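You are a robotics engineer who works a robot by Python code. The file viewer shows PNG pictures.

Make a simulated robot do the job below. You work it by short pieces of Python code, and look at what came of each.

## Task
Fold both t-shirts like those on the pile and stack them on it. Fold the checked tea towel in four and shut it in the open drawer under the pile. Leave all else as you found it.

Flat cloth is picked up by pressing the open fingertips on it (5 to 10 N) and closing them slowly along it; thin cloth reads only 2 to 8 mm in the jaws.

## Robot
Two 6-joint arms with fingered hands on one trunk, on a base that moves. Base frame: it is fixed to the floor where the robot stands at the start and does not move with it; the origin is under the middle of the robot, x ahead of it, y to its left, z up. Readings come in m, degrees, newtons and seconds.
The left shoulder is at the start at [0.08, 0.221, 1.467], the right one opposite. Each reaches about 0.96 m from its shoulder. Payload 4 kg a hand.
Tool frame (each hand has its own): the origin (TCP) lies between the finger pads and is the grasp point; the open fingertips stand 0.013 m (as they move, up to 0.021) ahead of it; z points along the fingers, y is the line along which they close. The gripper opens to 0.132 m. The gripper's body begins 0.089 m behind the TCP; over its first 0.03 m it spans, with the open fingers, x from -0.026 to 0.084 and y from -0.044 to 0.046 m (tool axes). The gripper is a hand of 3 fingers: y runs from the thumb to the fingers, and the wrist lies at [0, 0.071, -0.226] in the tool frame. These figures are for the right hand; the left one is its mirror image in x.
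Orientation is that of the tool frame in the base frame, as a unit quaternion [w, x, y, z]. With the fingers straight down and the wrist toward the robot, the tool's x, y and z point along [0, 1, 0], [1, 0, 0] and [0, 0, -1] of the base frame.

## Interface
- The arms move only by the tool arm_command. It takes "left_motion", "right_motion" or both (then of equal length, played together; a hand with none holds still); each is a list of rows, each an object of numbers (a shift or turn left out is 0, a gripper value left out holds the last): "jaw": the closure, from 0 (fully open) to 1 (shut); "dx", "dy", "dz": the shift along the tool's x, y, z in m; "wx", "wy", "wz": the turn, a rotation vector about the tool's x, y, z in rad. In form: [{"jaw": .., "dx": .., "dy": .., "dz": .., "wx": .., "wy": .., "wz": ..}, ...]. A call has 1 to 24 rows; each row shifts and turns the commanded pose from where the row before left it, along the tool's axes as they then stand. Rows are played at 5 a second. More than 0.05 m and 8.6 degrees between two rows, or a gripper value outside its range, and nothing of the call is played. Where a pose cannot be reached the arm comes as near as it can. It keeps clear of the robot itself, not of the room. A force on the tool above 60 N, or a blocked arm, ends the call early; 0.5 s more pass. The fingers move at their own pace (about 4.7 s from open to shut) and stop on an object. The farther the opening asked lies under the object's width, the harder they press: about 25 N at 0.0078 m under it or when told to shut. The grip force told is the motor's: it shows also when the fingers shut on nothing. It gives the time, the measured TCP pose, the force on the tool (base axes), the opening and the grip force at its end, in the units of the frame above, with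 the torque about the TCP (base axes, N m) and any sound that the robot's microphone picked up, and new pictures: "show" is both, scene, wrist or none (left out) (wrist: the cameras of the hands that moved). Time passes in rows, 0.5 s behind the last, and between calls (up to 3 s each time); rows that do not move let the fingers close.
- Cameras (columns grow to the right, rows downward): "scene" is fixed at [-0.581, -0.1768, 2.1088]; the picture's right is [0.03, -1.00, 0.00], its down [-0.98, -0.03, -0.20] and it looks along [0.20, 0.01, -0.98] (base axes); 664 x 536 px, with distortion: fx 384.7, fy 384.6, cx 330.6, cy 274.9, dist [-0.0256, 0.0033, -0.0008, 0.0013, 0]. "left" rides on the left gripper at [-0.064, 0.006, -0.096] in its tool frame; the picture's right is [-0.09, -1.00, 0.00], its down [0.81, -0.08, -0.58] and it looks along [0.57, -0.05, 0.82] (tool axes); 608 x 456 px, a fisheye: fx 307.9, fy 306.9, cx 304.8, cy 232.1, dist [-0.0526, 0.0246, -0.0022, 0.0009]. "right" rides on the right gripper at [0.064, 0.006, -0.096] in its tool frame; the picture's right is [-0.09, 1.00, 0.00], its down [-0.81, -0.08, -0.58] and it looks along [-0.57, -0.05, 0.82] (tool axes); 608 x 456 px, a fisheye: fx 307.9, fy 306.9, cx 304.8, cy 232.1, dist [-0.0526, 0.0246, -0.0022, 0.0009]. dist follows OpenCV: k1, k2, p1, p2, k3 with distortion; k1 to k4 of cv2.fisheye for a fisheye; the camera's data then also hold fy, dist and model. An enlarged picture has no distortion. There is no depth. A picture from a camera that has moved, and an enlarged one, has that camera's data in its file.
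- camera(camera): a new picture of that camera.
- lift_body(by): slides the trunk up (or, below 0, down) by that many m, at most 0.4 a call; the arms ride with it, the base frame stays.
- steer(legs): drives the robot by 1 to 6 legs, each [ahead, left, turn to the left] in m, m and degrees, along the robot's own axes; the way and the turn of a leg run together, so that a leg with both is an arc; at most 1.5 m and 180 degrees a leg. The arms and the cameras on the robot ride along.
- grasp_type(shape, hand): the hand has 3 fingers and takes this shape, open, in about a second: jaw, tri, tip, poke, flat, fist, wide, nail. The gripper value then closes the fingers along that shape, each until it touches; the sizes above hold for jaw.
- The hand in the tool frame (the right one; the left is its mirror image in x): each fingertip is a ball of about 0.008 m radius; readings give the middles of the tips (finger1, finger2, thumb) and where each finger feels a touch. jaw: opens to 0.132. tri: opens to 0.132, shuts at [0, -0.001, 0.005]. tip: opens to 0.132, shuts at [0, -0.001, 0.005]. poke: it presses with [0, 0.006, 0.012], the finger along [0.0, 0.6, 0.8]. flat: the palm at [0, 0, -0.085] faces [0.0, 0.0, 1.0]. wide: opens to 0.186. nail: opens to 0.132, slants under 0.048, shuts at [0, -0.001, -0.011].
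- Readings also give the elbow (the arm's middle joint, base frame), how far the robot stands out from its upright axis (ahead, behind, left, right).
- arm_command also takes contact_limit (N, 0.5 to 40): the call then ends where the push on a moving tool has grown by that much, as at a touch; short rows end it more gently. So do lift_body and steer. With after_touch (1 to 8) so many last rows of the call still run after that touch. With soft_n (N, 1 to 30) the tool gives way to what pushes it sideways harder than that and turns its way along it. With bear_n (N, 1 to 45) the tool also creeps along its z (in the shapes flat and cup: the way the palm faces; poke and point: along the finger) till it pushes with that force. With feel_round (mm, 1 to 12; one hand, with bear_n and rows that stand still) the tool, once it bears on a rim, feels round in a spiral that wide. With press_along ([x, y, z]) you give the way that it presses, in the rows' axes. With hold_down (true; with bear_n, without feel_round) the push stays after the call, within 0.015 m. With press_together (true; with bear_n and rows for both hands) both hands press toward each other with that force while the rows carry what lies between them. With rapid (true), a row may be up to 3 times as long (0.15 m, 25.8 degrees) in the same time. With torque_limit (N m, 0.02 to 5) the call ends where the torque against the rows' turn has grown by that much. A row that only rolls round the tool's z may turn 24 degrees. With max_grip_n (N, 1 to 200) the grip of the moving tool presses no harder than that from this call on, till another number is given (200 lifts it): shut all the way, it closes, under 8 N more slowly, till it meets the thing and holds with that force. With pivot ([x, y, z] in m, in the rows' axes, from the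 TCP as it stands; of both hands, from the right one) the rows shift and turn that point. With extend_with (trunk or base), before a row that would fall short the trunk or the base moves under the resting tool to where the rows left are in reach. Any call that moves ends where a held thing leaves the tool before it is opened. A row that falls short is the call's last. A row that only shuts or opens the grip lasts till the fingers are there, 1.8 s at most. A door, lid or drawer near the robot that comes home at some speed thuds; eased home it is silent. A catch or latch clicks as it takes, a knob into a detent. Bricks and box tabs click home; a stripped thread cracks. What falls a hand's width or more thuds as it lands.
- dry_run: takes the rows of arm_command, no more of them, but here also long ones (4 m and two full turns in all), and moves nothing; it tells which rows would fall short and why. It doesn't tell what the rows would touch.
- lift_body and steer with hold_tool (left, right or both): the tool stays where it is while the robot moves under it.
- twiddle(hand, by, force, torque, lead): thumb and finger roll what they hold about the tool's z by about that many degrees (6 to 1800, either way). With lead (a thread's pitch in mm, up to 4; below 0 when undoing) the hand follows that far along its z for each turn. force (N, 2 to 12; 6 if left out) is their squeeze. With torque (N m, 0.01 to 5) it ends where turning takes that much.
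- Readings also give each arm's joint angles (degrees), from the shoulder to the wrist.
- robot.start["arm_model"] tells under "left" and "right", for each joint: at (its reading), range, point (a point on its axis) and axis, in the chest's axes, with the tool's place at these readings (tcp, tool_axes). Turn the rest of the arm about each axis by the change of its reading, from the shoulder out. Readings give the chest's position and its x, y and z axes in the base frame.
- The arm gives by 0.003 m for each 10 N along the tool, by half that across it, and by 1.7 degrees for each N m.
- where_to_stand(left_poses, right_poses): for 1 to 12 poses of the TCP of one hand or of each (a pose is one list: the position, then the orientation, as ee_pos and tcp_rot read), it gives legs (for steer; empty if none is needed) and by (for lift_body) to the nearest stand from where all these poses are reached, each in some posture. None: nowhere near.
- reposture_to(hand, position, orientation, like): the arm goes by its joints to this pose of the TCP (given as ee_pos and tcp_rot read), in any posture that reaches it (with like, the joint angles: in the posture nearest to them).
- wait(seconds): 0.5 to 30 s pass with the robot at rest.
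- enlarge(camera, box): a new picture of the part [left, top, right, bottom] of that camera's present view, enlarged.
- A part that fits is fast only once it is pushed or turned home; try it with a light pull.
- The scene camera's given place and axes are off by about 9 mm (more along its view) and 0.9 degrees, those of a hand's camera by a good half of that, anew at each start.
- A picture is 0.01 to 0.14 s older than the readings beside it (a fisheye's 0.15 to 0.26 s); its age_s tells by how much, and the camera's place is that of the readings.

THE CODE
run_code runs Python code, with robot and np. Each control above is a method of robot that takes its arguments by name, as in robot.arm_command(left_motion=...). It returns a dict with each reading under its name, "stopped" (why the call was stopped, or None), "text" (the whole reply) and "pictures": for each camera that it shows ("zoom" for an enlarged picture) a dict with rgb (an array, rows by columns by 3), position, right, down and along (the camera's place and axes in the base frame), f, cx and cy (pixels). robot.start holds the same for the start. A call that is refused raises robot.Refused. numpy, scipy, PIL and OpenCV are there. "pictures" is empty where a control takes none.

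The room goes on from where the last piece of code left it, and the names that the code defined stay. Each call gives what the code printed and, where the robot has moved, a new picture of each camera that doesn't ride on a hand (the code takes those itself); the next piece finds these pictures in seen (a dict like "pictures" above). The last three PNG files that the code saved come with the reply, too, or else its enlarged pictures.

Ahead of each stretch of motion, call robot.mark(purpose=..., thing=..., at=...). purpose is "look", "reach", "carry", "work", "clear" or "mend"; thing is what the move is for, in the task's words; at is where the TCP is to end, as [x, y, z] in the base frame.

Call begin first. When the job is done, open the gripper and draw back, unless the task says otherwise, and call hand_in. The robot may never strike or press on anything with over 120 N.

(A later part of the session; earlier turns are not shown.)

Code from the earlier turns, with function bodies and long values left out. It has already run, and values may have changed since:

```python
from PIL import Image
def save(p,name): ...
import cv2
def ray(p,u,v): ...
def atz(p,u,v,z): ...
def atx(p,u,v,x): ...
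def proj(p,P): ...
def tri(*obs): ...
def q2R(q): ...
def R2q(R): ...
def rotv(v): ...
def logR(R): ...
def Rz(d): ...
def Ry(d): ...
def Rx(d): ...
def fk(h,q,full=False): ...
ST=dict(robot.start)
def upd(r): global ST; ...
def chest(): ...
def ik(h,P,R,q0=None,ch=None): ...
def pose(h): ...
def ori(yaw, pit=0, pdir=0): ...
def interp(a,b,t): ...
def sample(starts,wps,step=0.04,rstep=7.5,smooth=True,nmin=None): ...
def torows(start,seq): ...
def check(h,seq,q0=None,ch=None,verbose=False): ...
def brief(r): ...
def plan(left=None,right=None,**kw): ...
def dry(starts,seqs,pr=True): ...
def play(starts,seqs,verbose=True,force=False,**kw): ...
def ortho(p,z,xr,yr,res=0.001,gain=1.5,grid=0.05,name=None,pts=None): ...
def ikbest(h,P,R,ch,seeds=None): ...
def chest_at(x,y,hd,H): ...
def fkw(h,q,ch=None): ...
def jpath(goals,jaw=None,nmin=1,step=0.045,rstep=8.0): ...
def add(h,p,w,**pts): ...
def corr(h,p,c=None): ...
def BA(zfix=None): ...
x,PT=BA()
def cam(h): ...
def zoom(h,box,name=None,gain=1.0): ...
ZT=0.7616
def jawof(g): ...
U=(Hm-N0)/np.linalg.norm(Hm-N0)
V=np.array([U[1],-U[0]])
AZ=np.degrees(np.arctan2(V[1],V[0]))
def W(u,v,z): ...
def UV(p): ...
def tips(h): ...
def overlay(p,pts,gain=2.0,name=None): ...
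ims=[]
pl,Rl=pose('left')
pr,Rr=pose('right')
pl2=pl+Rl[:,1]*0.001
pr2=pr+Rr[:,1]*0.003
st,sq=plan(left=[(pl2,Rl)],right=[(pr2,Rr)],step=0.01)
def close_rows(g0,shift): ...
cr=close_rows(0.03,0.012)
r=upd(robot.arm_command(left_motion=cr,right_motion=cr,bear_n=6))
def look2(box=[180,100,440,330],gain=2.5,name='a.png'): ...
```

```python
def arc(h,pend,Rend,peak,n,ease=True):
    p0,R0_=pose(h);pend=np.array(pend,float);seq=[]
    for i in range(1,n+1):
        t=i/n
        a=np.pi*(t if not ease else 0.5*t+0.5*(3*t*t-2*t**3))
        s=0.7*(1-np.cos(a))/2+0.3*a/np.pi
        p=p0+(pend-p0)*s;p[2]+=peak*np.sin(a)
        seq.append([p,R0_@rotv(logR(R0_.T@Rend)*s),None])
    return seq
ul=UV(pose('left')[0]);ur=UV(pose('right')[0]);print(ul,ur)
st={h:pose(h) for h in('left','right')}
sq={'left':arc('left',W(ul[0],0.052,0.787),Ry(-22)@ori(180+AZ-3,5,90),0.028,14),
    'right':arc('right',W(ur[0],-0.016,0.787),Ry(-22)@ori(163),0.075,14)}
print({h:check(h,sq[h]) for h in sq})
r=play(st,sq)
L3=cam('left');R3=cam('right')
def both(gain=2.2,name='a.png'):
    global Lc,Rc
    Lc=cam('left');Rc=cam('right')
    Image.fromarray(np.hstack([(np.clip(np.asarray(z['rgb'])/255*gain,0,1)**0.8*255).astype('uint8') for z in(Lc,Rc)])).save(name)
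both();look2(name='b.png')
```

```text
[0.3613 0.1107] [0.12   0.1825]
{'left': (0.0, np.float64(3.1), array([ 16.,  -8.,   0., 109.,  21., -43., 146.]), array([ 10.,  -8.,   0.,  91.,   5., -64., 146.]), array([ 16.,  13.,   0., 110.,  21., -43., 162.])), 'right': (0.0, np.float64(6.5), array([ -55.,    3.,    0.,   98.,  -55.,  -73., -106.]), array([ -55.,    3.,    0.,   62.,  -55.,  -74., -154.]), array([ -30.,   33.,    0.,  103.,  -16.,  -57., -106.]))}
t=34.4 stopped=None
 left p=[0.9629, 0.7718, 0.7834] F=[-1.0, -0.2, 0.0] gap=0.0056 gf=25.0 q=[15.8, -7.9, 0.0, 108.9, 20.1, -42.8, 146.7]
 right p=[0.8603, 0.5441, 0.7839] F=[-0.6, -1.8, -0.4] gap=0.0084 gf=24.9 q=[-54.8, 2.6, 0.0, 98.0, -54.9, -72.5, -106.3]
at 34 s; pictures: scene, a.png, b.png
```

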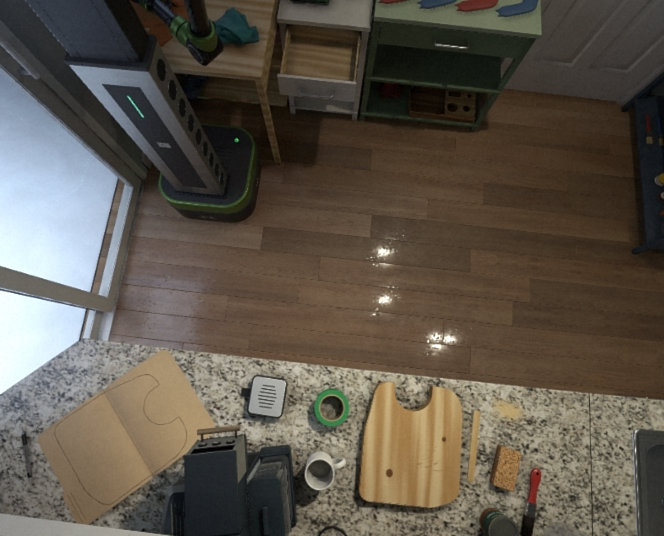

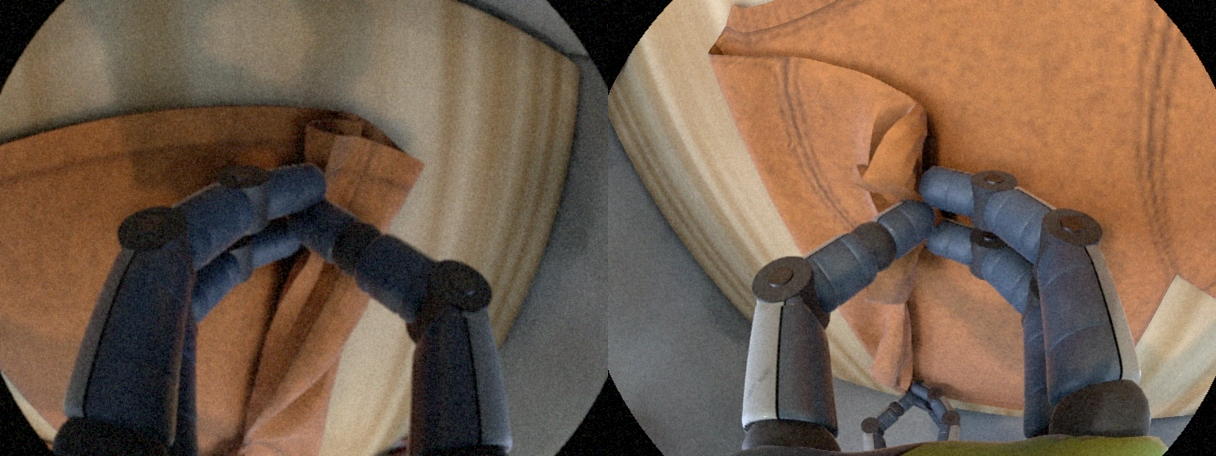

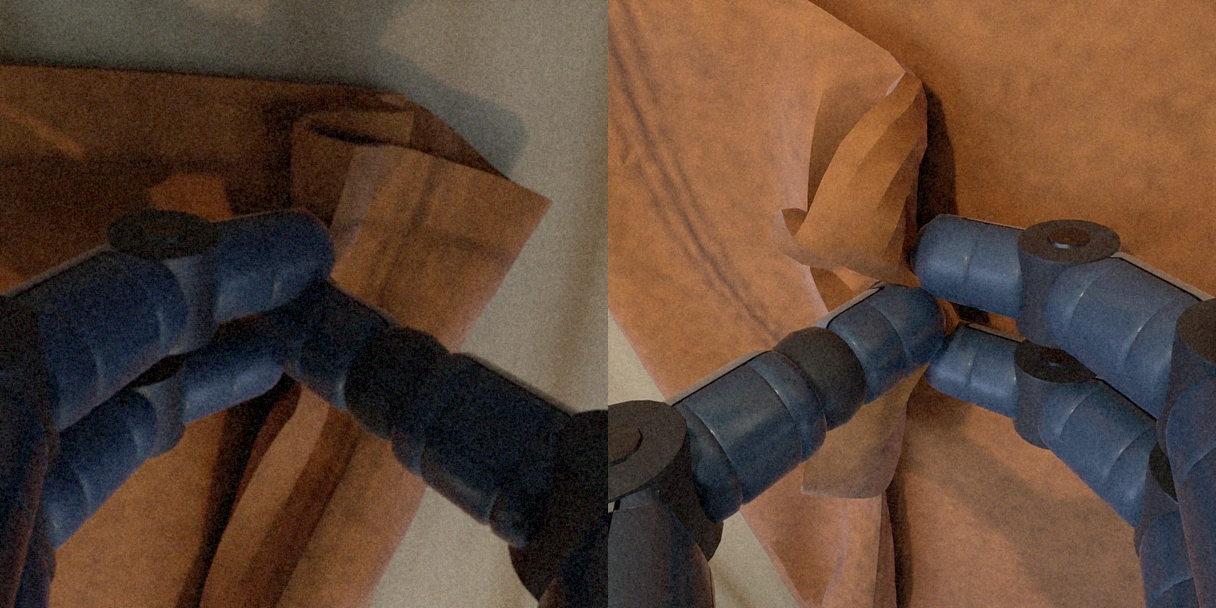

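```python
V3=np.r_[V,0];U3=np.r_[U,0]
def thumbpose(T,R,g): return np.array(T)-R@np.array([0,-(g/2+0.009),0.0045])
wp={}
for h,Rn in(('left',Ry(6)@ori(180+AZ-3,7,90)),('right',Ry(6)@ori(166))):
    T=tips(h)[2];print(h,T,UV(T))
    T0=T.copy();T0[2]=0.7815
    T1=T0-V3*0.055;T1[2]=0.7785
    wp[h]=[(thumbpose(T0,Rn,0.03),Rn,jawof(0.03)),(thumbpose(T1,Rn,0.03),Rn)]
st,sq=plan(**wp,step=[0.01,0.009],nmin=[6,6],smooth=False)
print({h:check(h,sq[h]) for h in sq})
r=play(st,sq)
look2(name='b.png')
robot.mark(purpose='clear',thing='orange t-shirt',at=list(W(0.25,-0.08,0.93)))
st,sq=plan(left=[(pose('left')[0]+[-0.01,-0.005,0.04],pose('left')[1]),(W(0.33,-0.06,0.93),ori(160,7,90))],
           right=[(pose('right')[0]+[-0.01,0,0.04],pose('right')[1]),(W(0.06,-0.12,0.93),ori(160))],step=0.03)
r=play(st,sq);both()
```

```text
left [0.9643 0.772  0.7854] [0.3611 0.0522]
right [0.8635 0.543  0.7868] [ 0.1197 -0.0134]
{'left': (0.0, np.float64(6.1), array([ 16.,  -2.,   0., 112.,   9., -77., 155.]), array([ 13.,  -6.,   0., 103.,   7., -77., 150.]), array([ 16.,   6.,   0., 112.,  16., -49., 157.])), 'right': (0.0, np.float64(5.1), array([ -52.,    7.,    0.,  100.,  -31.,  -91., -123.]), array([ -53.,    4.,    0.,   94.,  -50.,  -91., -127.]), array([ -47.,   12.,    0.,  100.,  -29.,  -74., -111.]))}
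t=37.7 stopped=None
 left p=[0.8875, 0.7847, 0.7856] F=[0.8, 0.1, 0.6] gap=0.0298 gf=0.1 q=[16.0, -2.5, 0.0, 112.0, 8.9, -77.2, 154.3]
 right p=[0.7869, 0.557, 0.7856] F=[0.7, 0.1, 0.2] gap=0.0307 gf=0.0 q=[-52.8, 7.2, 0.0, 100.5, -31.0, -91.4, -122.4]
t=39.6 stopped=None
 left p=[0.8491, 0.7581, 0.9305] F=[0.0, 0.4, -0.2] gap=0.0298 gf=0.0 q=[15.1, -1.3, 0.0, 136.8, 14.0, -99.6, 153.3]
 right p=[0.7492, 0.4993, 0.9305] F=[-0.1, 0.2, 0.1] gap=0.0307 gf=0.0 q=[-54.4, 5.4, 0.0, 128.5, -40.7, -112.2, -132.6]
at 40 s; pictures: scene, b.png, a.png
```

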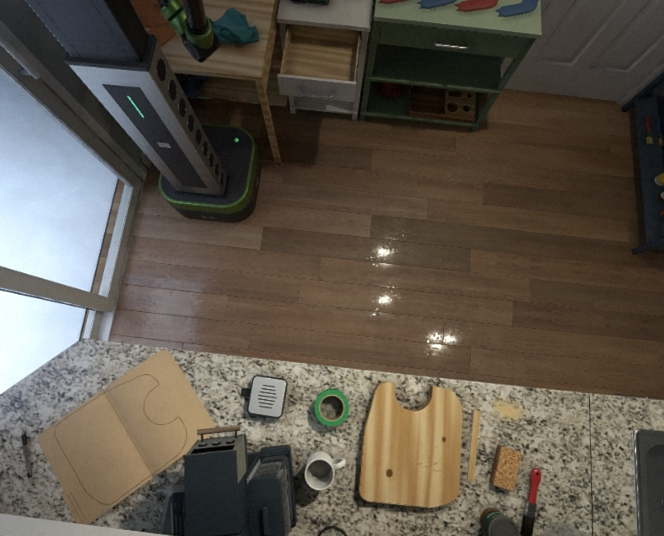

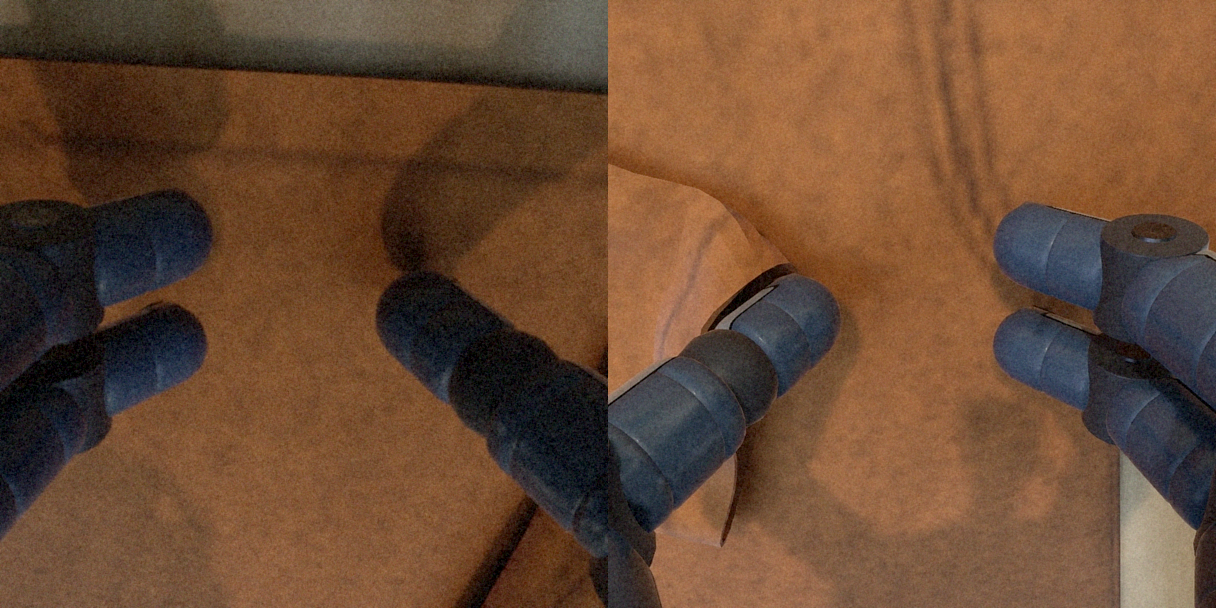

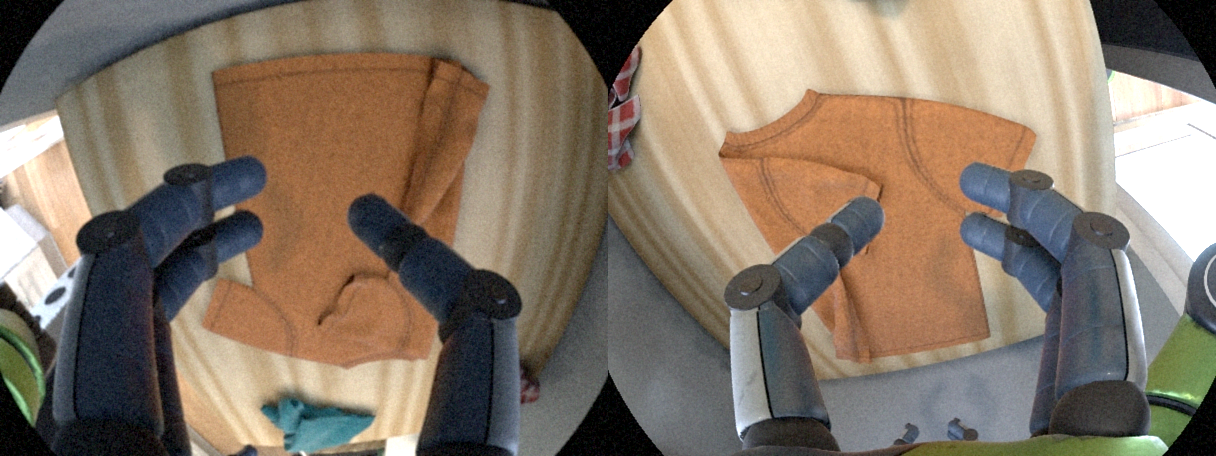

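```python
def wide(h,box=(60,0,548,456)):
    return zoom(h,box)
def top(xr,yr,z=None,res=0.0008,gain=1.4,name='c.png',hs=('left','right'),pts=None):
    z=ZT+0.004 if z is None else z
    ims=[]
    for h in hs:
        p=cam(h);im=ortho(p,z,xr,yr,res=res,gain=gain,pts=pts)
        ims.append(im)
    Image.fromarray(np.hstack(ims)).save(name)
top((0.6,1.1),(0.38,0.88),gain=1.1)
zoom('left',[350,30,520,260],'a.png',1.2)
zoom('left',[290,240,450,380],'b.png',1.2)
```

```text
at 40 s; pictures: c.png, a.png, b.png
```

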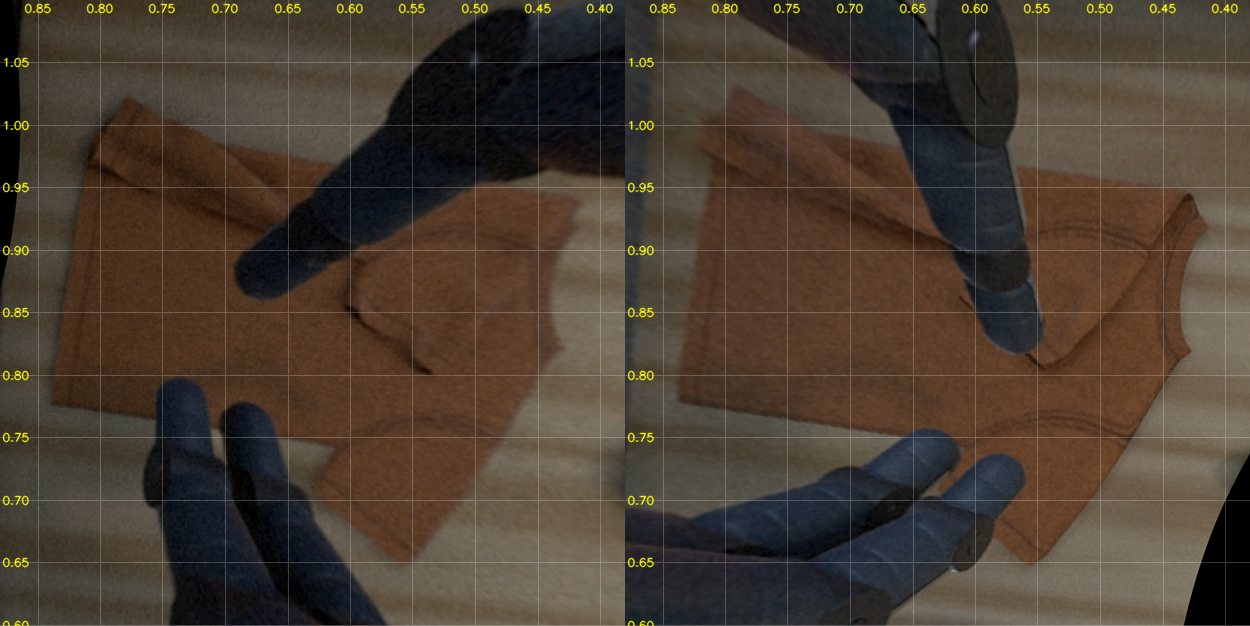

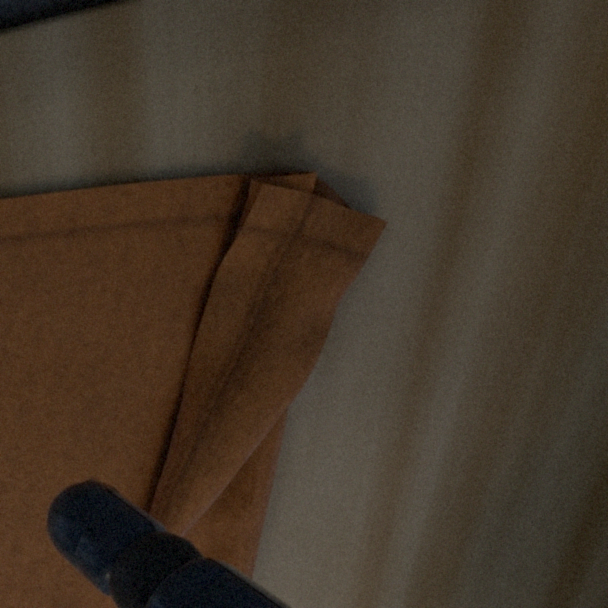

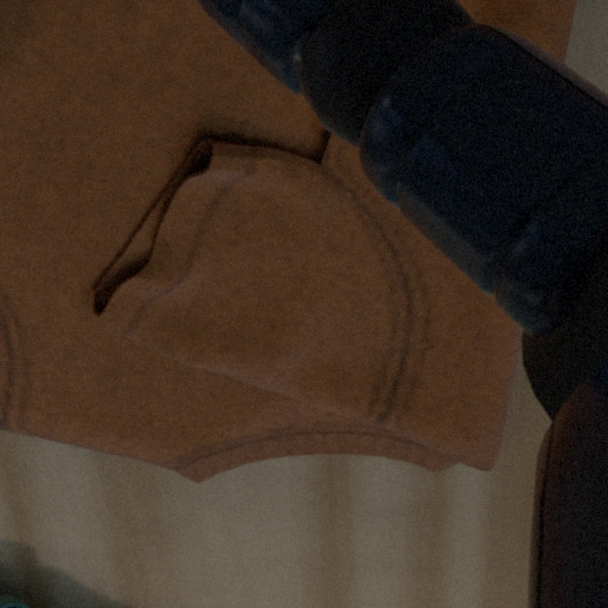

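```python
za=zoom('left',[350,30,520,260])
for n,uv in dict(corner=(387,222),cross=(290,405),e1=(333,310),e2=(310,375),foldhem=(317,173),foldhem2=(347,203),ridge=(249,178),fold2=(262,540)).items():
    print(n,[ (atz(za,*uv,z),UV(atz(za,*uv,z))) for z in (0.763,0.770)])
zb=zoom('right',[195,270,285,370],'b.png',2.5)
zc=zoom('left',[190,0,330,130],'a.png',2.5)
```

```text
corner [(array([1.026 , 0.7781, 0.763 ]), array([0.3763, 0.1123])), (array([1.0217, 0.7789, 0.77  ]), array([0.3764, 0.108 ]))]
cross [(array([0.9894, 0.708 , 0.763 ]), array([0.3015, 0.0865])), (array([0.986 , 0.7106, 0.77  ]), array([0.3035, 0.0829]))]
e1 [(array([1.0066, 0.7479, 0.763 ]), array([0.3436, 0.0977])), (array([1.0029, 0.7495, 0.77  ]), array([0.3445, 0.0937]))]
e2 [(array([0.9981, 0.7206, 0.763 ]), array([0.3153, 0.0933])), (array([0.9945, 0.7229, 0.77  ]), array([0.317 , 0.0894]))]
foldhem [(array([0.9969, 0.8032, 0.763 ]), array([0.3967, 0.0799])), (array([0.9934, 0.8032, 0.77  ]), array([0.3963, 0.0764]))]
foldhem2 [(array([1.0094, 0.7893, 0.763 ]), array([0.3849, 0.0943])), (array([1.0055, 0.7898, 0.77  ]), array([0.3848, 0.0904]))]
ridge [(array([0.9704, 0.8083, 0.763 ]), array([0.3978, 0.0529])), (array([0.9676, 0.8082, 0.77  ]), array([0.3974, 0.0501]))]
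fold2 [(array([0.9767, 0.6333, 0.763 ]), array([0.2257, 0.0851])), (array([0.9737, 0.6378, 0.77  ]), array([0.2297, 0.0815]))]
at 40 s; pictures: b.png, a.png
```

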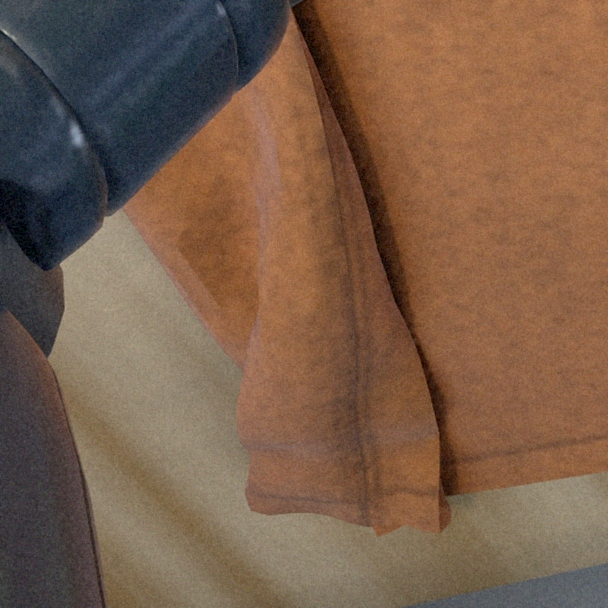

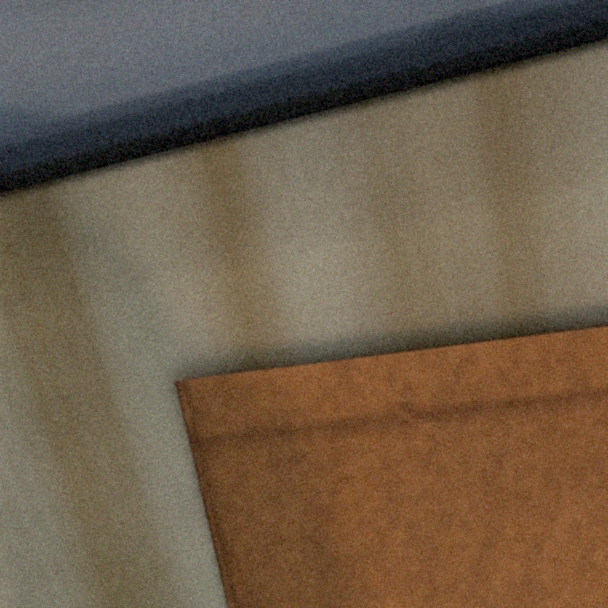

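```python
X,e=tri((za,306,198),(zb,376,530));print(X,e,UV(X))
X,e=tri((za,387,222),(zb,250,505));print(X,e,UV(X))
X,e=tri((za,249,180),(zb,445,530));print(X,e,UV(X))
for uv in[(275,262),(235,325),(205,390),(178,480)]: print(UV(atz(za,*uv,0.775)))
print('corner near',atz(zc,175,381,0.764),UV(atz(zc,175,381,0.764)),UV(atz(zc,226,600,0.764)))
print('table edge',atz(zc,0,195,ZT),atz(zc,607,42,ZT),'wall',atz(zc,0,155,ZT),atz(zc,607,0,ZT))
zr=zoom('right',[290,80,450,240],'b.png',1.5)
```

```text
[0.9853 0.7957 0.7814] [0.0011, 0.0011] [0.3876 0.0695]
[1.0204 0.7789 0.7736] [0.0008, 0.0008] [0.3763 0.1067]
[0.9664 0.8065 0.78  ] [0.0029, 0.0029] [0.3955 0.0493]
[0.3663 0.0631]
[0.343  0.0501]
[0.3157 0.0401]
[0.2712 0.0315]
corner near [0.7766 0.8401 0.764 ] [ 0.4006 -0.1434] [ 0.3444 -0.1433]
table edge [0.7495 0.8879 0.7616] [0.9002 0.8769 0.7616] wall [0.7535 0.8948 0.7616] [0.9014 0.8838 0.7616]
at 40 s; pictures: b.png
```

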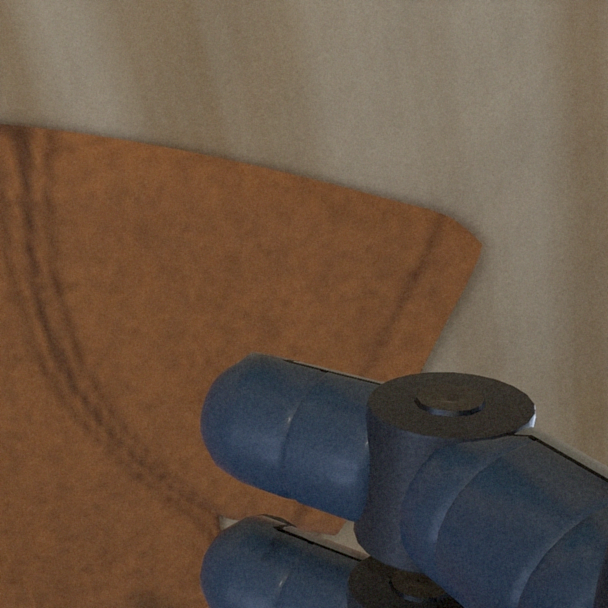

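```python
def bodypts(h,p,R,q=None,ch=None,gap=0.03):
    s=1 if h=='right' else -1
    L=[((s*x,y,z),0.0) for x in(-0.026,0.084) for y in(-0.044,0.046) for z in(-0.089,-0.125) if not(x>0.05)]
    L+=[((s*0.084,y,z),0.0) for y in(-0.02,0.03) for z in(-0.089,-0.125)]
    k=0.05+gap*0.2
    L+=[((x,k,-0.045),0.012) for x in(-0.014,0.014)]+[((0,-k,-0.045),0.012)]
    L+=[((0,0.026,-0.172),0.05),((0,0.071,-0.226),0.05)]
    P=[(p+R@np.array(a),r) for a,r in L]
    if q is not None:
        c,C=ch if ch is not None else chest();pts=fk(h,q,True)[2]
        e=c+C@pts[3];w=c+C@pts[5]
        P+=[(e,0.075)]+[(e+(w-e)*t,0.05) for t in(0.33,0.66)]
    return P
nW=np.array([-0.071,-0.9975]);pW=np.array([0.7535,0.8948])   # left wall
nF=np.array([-0.9975,0.071]);pF=np.array([1.2106,0.0745])    # far edge of the table
def clear(h,seq,q0=None,ch=None,gap=0.03):
    q=np.array(ST[h+'_joint angles'] if q0 is None else q0,float);m=dict(wall=9,far=9,sill=9,top=9,ik=0);out=[]
    for P,A,j in seq:
        q,e=ik(h,P,A,q,ch);m['ik']=max(m['ik'],e);B=bodypts(h,P,A,q,ch,gap);out.append(B)
        for x,r in B+[(P,0.02)]:
            m['wall']=min(m['wall'],(x[:2]-pW)@nW-r);d=(x[:2]-pF)@nF-r;m['far']=min(m['far'],d)
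            if 1.0<x[2]+r and x[2]-r<1.09: m['sill']=min(m['sill'],d-0.05)
        for x,r in B:
            if x[0]+r>0.52 and x[1]+r>0.08: m['top']=min(m['top'],x[2]-r-ZT)
    return {k:round(float(v),3) for k,v in m.items()},q.round(),out
def audit(sq,gap=0.03):
    o={}
    for h in('left','right'):
        seq=sq[h] if h in sq else [[*pose(h),None]]
        m,q,o[h]=clear(h,seq,gap=gap)
        if h in sq: print(h,len(seq),m,q)
    n=max(len(v) for v in o.values());d=9
    for i in range(n):
        A=o['left'][min(i,len(o['left'])-1)];B=o['right'][min(i,len(o['right'])-1)]
        d=min(d,min(np.linalg.norm(a-b)-r-s for a,r in A for b,s in B))
    print('between',round(d,3))
pS=W(0.366,0.061,0.84);RS=ori(-122)
qS,e=ik('left',pS,RS,[10,10,0,100,-30,-80,-130]);print(qS,e)
qv=np.array([-8,16,0,112,0,-92,40.]);qv2=np.array([-8,18,0,105,-15,-92,-70.])
st,sq=jpath({'left':[qv,qv2,qS]})
audit(sq);print(dry(st,sq))
for x in sq['left'][::4]: print(x[0],x[1][:,2])
```

```text
[   6.258    12.5421    0.      101.9058  -32.0547  -89.1864 -131.381 ] 7.315951066508674e-14
left 50 {'wall': 0.042, 'far': 0.104, 'sill': 0.054, 'top': 0.105, 'ik': 0.0} [   6.   13.    0.  102.  -32.  -89. -131.]
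between 0.054
True
[0.8626 0.7635 0.9306] [ 0.0252  0.199  -0.9797]
[0.926  0.7718 0.9408] [ 0.2189  0.4472 -0.8672]
[0.9968 0.752  0.9629] [ 0.4859  0.5429 -0.6848]
[1.0628 0.7001 0.9896] [ 0.7479  0.455  -0.4832]
[1.1102 0.6255 1.0121] [ 0.9226  0.2141 -0.3208]
[1.1219 0.5986 1.0143] [ 0.9649 -0.0172 -0.2622]
[1.1205 0.5708 1.0022] [ 0.9167 -0.2551 -0.3075]
[1.1065 0.5512 0.9774] [ 0.7824 -0.4361 -0.4445]
[1.0825 0.5467 0.9455] [ 0.5808 -0.5094 -0.635 ]
[1.066  0.5934 0.9134] [ 0.4684 -0.4343 -0.7694]
[1.0443 0.6474 0.8844] [ 0.3459 -0.3232 -0.8809]
[1.0163 0.7039 0.8605] [ 0.2024 -0.1882 -0.9611]
[0.9828 0.7613 0.8432] [ 0.042  -0.0385 -0.9984]
at 40 s; pictures: scene
```

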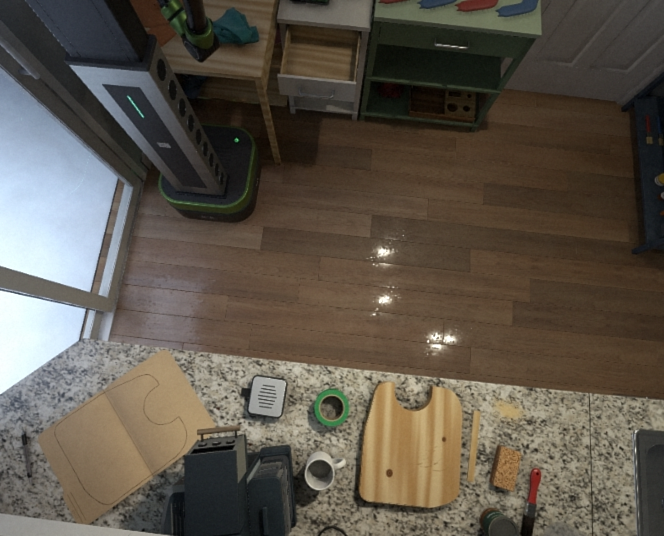

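```python
from scipy.interpolate import PchipInterpolator
def jpath(goals,jaw=None,step=0.045,rstep=8.0,nmin=1):
    starts={h:pose(h) for h in goals};D={};M=200
    for h,G in goals.items():
        Q=np.array([ST[h+'_joint angles']]+list(G),float)
        s=np.r_[0,np.cumsum(np.linalg.norm(np.diff(Q,axis=0),axis=1)+1e-3)];f=PchipInterpolator(s/s[-1],Q)
        p0,R0_=fkw(h,Q[0]);dp=starts[h][0]-p0;dR=logR(R0_.T@starts[h][1])
        def at(t,f=f,h=h,dp=dp,dR=dR):
            p,R=fkw(h,f(t));return p+dp*(1-t),R@rotv(dR*(1-t))
        ts=np.linspace(0,1,M);X=[at(t) for t in ts]
        c=np.r_[0,np.cumsum([max(np.linalg.norm(b[0]-a[0])/step,np.degrees(np.linalg.norm(logR(a[1].T@b[1])))/rstep)+1e-9 for a,b in zip(X,X[1:])])]
        D[h]=(at,ts,c)
    n=max(nmin,int(np.ceil(max(d[2][-1] for d in D.values()))))
    out={h:[[*at(np.interp(c[-1]*i/n,c,ts)),None if jaw is None else jaw.get(h)] for i in range(1,n+1)] for h,(at,ts,c) in D.items()}
    return starts,out
qRh,e=ik('right',[0.70,0.565,0.88],ori(148));print(qRh,e)
qv=np.array([-7,10,0,117,0,-92,40.]);qv2=np.array([-6,12,0,110,-15,-92,-70.])
st,sq=jpath({'left':[qv,qv2,qS],'right':[qRh]},jaw={'left':jawof(0.026),'right':jawof(0.03)})
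audit(sq)
robot.mark(purpose='mend',thing='orange t-shirt, turned-back hem corner',at=list(W(0.366,0.061,0.79)))
r=play(st,sq)
both(gain=1.8)
za=zoom('left',[180,60,440,320],'b.png',2.2)
```

```text
[ -66.4319    5.5838    0.      117.3269  -45.6573 -115.     -109.407 ] 0.00981147415687868
left 38 {'wall': 0.042, 'far': 0.137, 'sill': 0.087, 'top': 0.105, 'ik': 0.0} [   6.   13.    0.  102.  -32.  -89. -131.]
right 38 {'wall': 0.257, 'far': 0.426, 'sill': 0.392, 'top': 0.111, 'ik': 0.0} [ -66.    6.    0.  117.  -46. -115. -109.]
between 0.012
t=48.4 stopped=None
 left p=[0.9736, 0.7753, 0.8406] F=[0.0, -0.4, 0.2] gap=0.0264 gf=0.0 q=[6.4, 12.3, 0.0, 102.6, -31.7, -89.3, -131.9]
 right p=[0.7037, 0.5643, 0.8755] F=[0.1, -0.4, 0.8] gap=0.0307 gf=0.1 q=[-66.7, 5.6, 0.0, 117.3, -45.8, -115.1, -109.6]
at 48 s; pictures: scene, a.png, b.png
```

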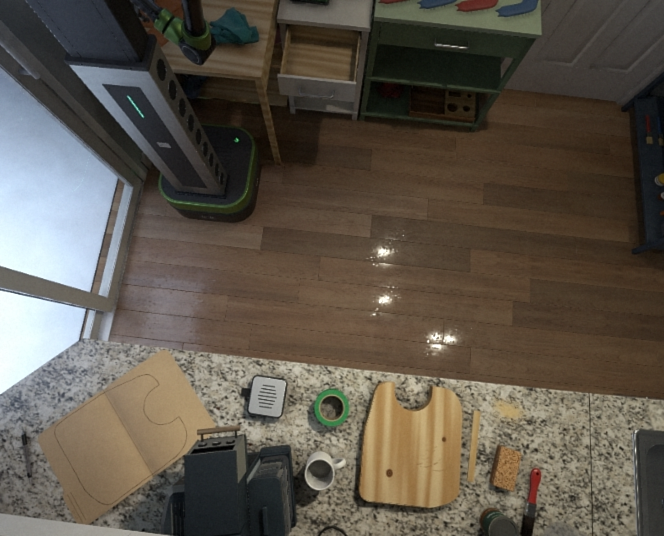

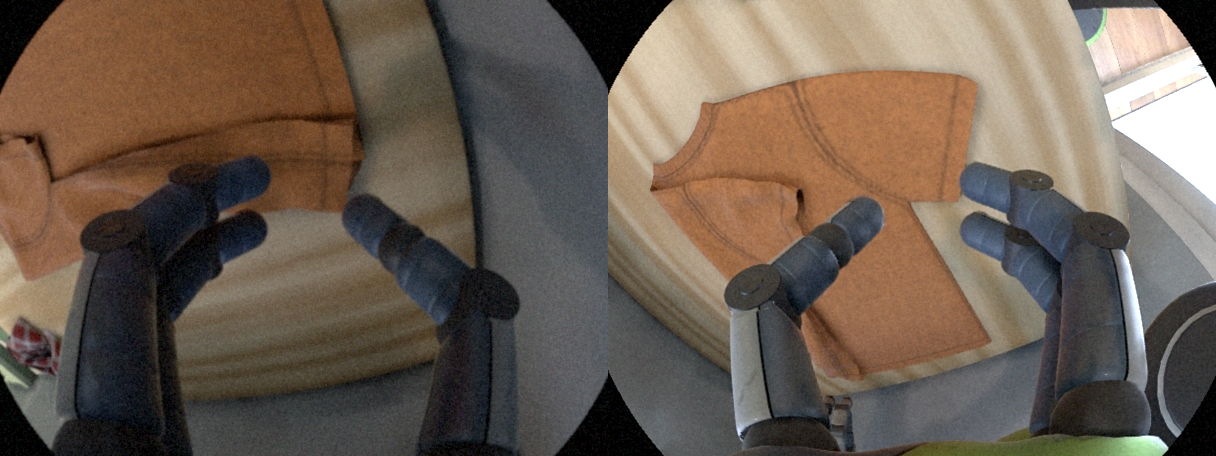

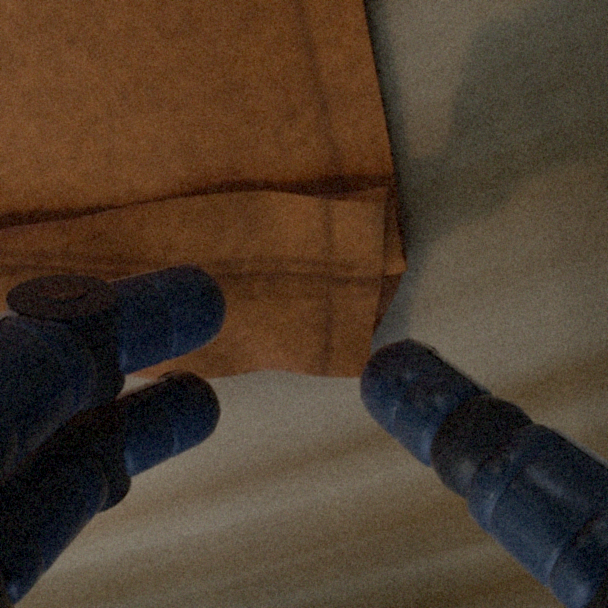

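```python
def press_close(hands,g0,shifts,n=6,still=4):
    kw={h+'_motion':[{}]*still+close_rows(g0,shifts[h]) for h in hands}
    r=upd(robot.arm_command(**kw,bear_n=n));brief(r);return r
a=atz(za,362,268,0.778);b=atz(za,200,262,0.778);print(UV(a),UV(b))
pl,Rl=pose('left');G=0.026;half=G/2+0.009
p=a+Rl[:,1]*half;p[2]=0.792;print(UV(p))
st,sq=plan(left=[(p+[0,0,0.015],Rl),(p,Rl)],step=[0.02,0.008])
r=play(st,sq)
r=press_close(['left'],G,{'left':0.004},n=5,still=5)
zoom('left',[180,100,440,330],'b.png',2.5);
```

```text
[0.3831 0.0659] [0.3405 0.05  ]
[0.3629 0.057 ]
t=49.8 stopped=None
 left p=[0.9691, 0.7729, 0.7915] F=[0.0, 0.1, 0.3] gap=0.0264 gf=0.1 q=[6.1, 9.7, 0.0, 97.5, -32.1, -83.0, -127.6]
 right p=[0.7038, 0.5644, 0.8755] F=[-0.1, -0.2, 0.8] gap=0.0307 gf=0.0 q=[-66.7, 5.6, 0.0, 117.3, -45.8, -115.1, -109.6]
t=55.0 stopped=None
 left p=[0.9672, 0.77, 0.7775] F=[0.9, 0.8, 4.5] gap=0.0 gf=25.2 q=[5.7, 9.0, 0.0, 96.0, -32.5, -81.2, -126.0]
 right p=[0.7037, 0.5643, 0.8756] F=[-0.3, -0.4, 0.7] gap=0.0307 gf=0.0 q=[-66.6, 5.6, 0.0, 117.3, -45.8, -115.1, -109.6]
at 55 s; pictures: scene, b.png
```

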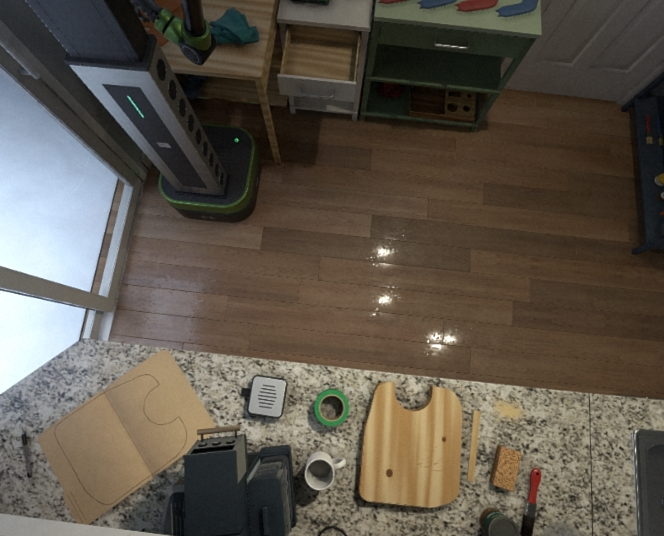

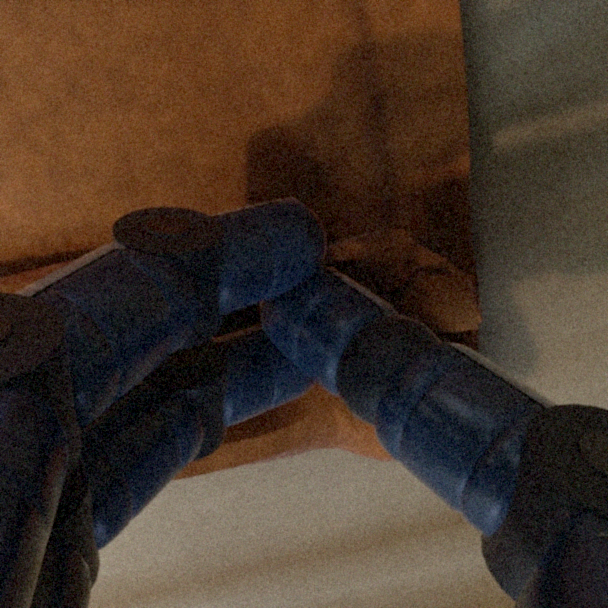

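```python
print([l for l in r['text'].split('\n') if l.startswith('left')])
pl,Rl=pose('left')
st,sq=plan(left=[(pl+[0,0,0.018]-V3*0.008,Rl),(pl+[0,0,0.022]-V3*0.025,Rl)],step=0.008)
r=play(st,sq)
zoom('left',[150,80,470,360],'b.png',2.5);
zoom('right',[170,290,290,410],'a.png',2.5);
```

```text
['left_ee_pos: [0.9672, 0.77, 0.7775]', 'left_tcp_rot: [0.001, 0.961, -0.278, 0.002]', 'left_force: [0.9, 0.8, 4.5]', 'left_mean force: [0.62, 0.56, 3.99]', 'left_ft_torque: [-0.02, 0.0, -0.01]', 'left_finger_gap: 0.0', 'left_finger_force: 25.2', 'left_shape: jaw', 'left_fingertips: [[-0.0123, 0.0028, 0.0048], [0.0125, 0.0011, 0.0042], [0.0001, -0.0024, 0.0025]]', 'left_joint angles: [5.7, 9.0, 0.0, 96.0, -32.5, -81.2, -126.0]', 'left_elbow: [0.587, 0.699, 0.952]', "left joints allow a turn about the tool's z of: [40.0, -60.0]"]
t=56.9 stopped=None
 left p=[0.9425, 0.7727, 0.7976] F=[0.0, 0.0, 0.4] gap=0.0 gf=24.7 q=[6.2, 5.9, 0.0, 103.3, -31.9, -84.6, -128.7]
 right p=[0.7038, 0.5643, 0.8756] F=[0.0, -0.1, 0.7] gap=0.0307 gf=0.1 q=[-66.6, 5.6, 0.0, 117.3, -45.8, -115.1, -109.6]
at 57 s; pictures: scene, b.png, a.png
```

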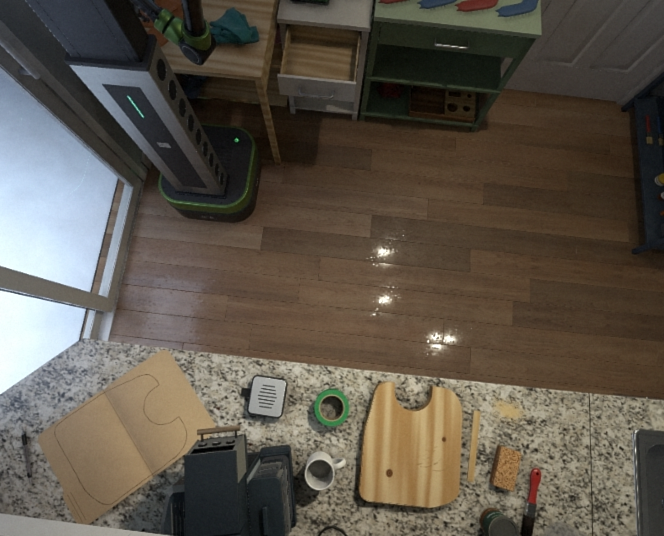

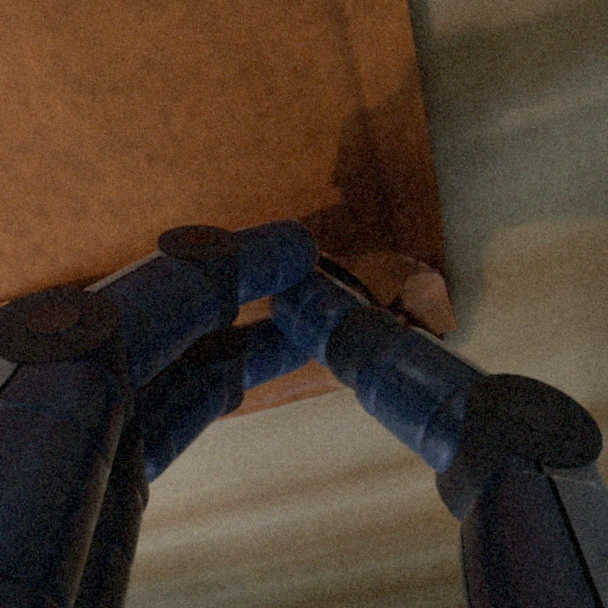

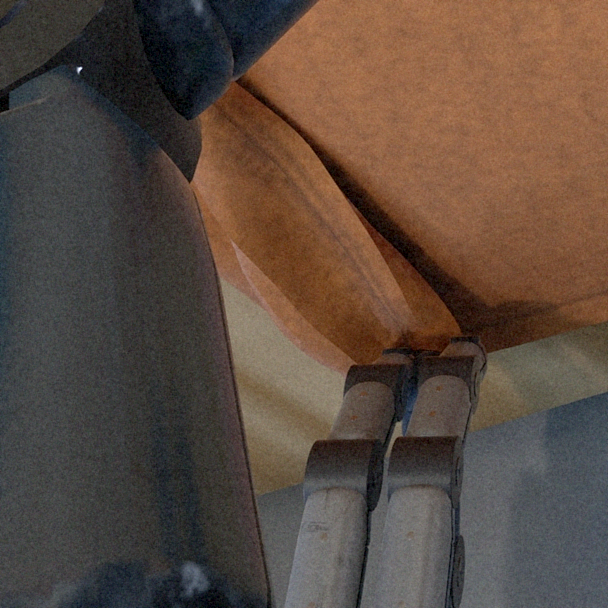

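```python
pl,Rl=pose('left');R2_=ori(-108)
st,sq=plan(left=[(W(0.368,0.016,0.795),ori(-112)),(W(0.37,0.008,0.783),R2_),(W(0.37,0.008,0.783),R2_,jawof(0.035))],step=0.008,nmin=[2,2,1],smooth=False)
audit(sq);r=play(st,sq)
robot.mark(purpose='reach',thing='orange t-shirt, near side',at=list(W(0.37,-0.138,0.79)))
st,sq=plan(left=[(W(0.368,0.0,0.83),R2_,jawof(0.035)),(W(0.365,-0.135,0.85),ori(-98.5),jawof(0.03))],step=0.03)
audit(sq);r=play(st,sq)
both(gain=1.8)
za=zoom('left',[150,60,470,400],'b.png',2.2)
```

```text
left 6 {'wall': 0.029, 'far': 0.28, 'sill': 0.233, 'top': 0.054, 'ik': 0.0} [   7.    5.    0.  102.  -37.  -90. -117.]
between 0.047
t=58.9 stopped=None
 left p=[0.9219, 0.7876, 0.7828] F=[0.2, -0.2, 0.3] gap=0.0353 gf=0.1 q=[7.1, 4.8, 0.0, 102.1, -36.9, -89.8, -117.0]
 right p=[0.7038, 0.5644, 0.8756] F=[0.0, -0.2, 0.8] gap=0.0307 gf=0.1 q=[-66.6, 5.6, 0.0, 117.3, -45.8, -115.1, -109.6]
left 7 {'wall': 0.021, 'far': 0.299, 'sill': 0.249, 'top': 0.078, 'ik': 0.0} [  11.  -11.    0.  131.  -39. -103. -121.]
between 0.044
t=60.9 stopped=None
 left p=[0.779, 0.8041, 0.8506] F=[0.0, 0.1, 0.1] gap=0.031 gf=0.1 q=[11.7, -11.5, 0.0, 131.0, -39.1, -102.5, -121.2]
 right p=[0.7038, 0.5643, 0.8756] F=[-0.2, -0.2, 0.6] gap=0.0307 gf=0.0 q=[-66.5, 5.6, 0.0, 117.3, -45.7, -115.0, -109.6]
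at 61 s; pictures: scene, a.png, b.png
```

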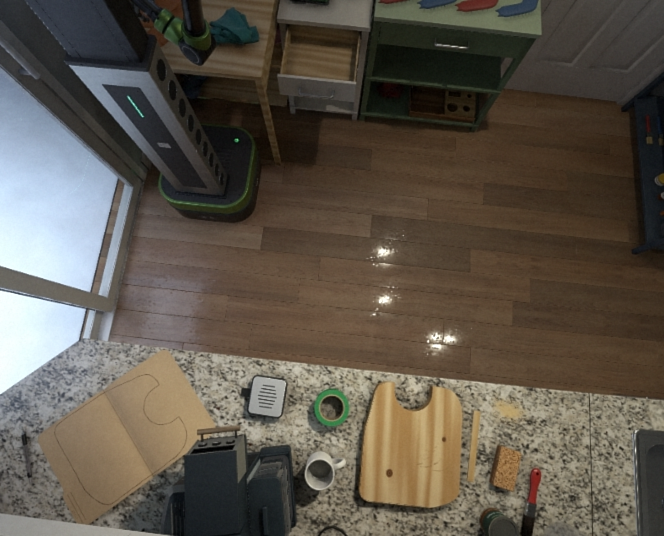

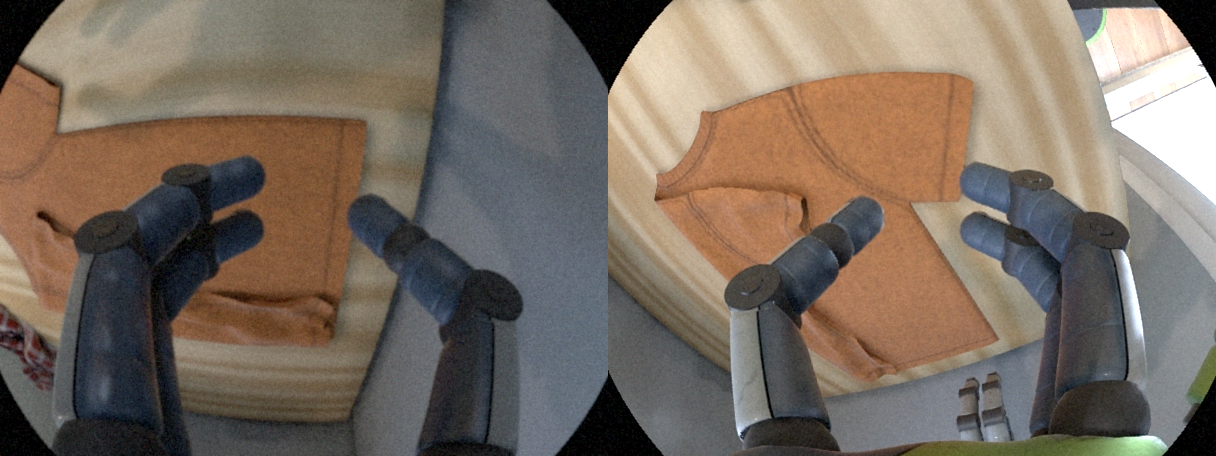

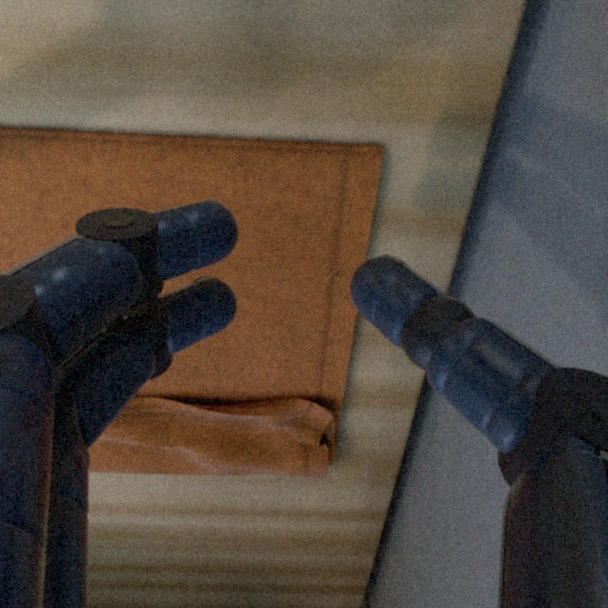

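```python
top((0.6,1.1),(0.38,0.88),gain=2.0,z=0.767)
zr=zoom('right',[30,50,400,400],'a.png',1.6)
for n,uv in dict(hemnear=(383,145),side=(0,130),foldfar=(328,474),foldfar2=(100,470),flap=(320,403),flap2=(140,398)).items(): print(n,atz(za,*uv,0.766),UV(atz(za,*uv,0.766)))
for n,uv in dict(tip=(368,82),tipu=(352,202),armpit=(304,202),neckn=(95,111),neckf=(49,174),foldf=(47,199)).items(): print(n,atz(Rc,*uv,0.766),UV(atz(Rc,*uv,0.766)))
```

```text
hemnear [0.7638 0.8401 0.766 ] [ 0.3987 -0.1561]
side [0.7495 0.6862 0.766 ] [ 0.2444 -0.1475]
foldfar [0.9927 0.8162 0.766 ] [0.409  0.0738]
foldfar2 [0.9798 0.6514 0.766 ] [0.2442 0.0855]
flap [0.9167 0.8117 0.766 ] [ 0.3933 -0.0007]
flap2 [0.9066 0.7007 0.766 ] [0.282  0.0058]
tip [0.6472 0.5548 0.766 ] [ 0.0992 -0.2291]
tipu [0.7077 0.6308 0.766 ] [ 0.1834 -0.1806]
armpit [0.7392 0.6087 0.766 ] [ 0.1662 -0.1462]
neckn [0.8236 0.4343 0.766 ] [ 0.0062 -0.0368]
neckf [0.9225 0.4258 0.766 ] [0.0125 0.0623]
foldf [0.9553 0.4374 0.766 ] [0.0288 0.093 ]
at 61 s; pictures: c.png, a.png
```

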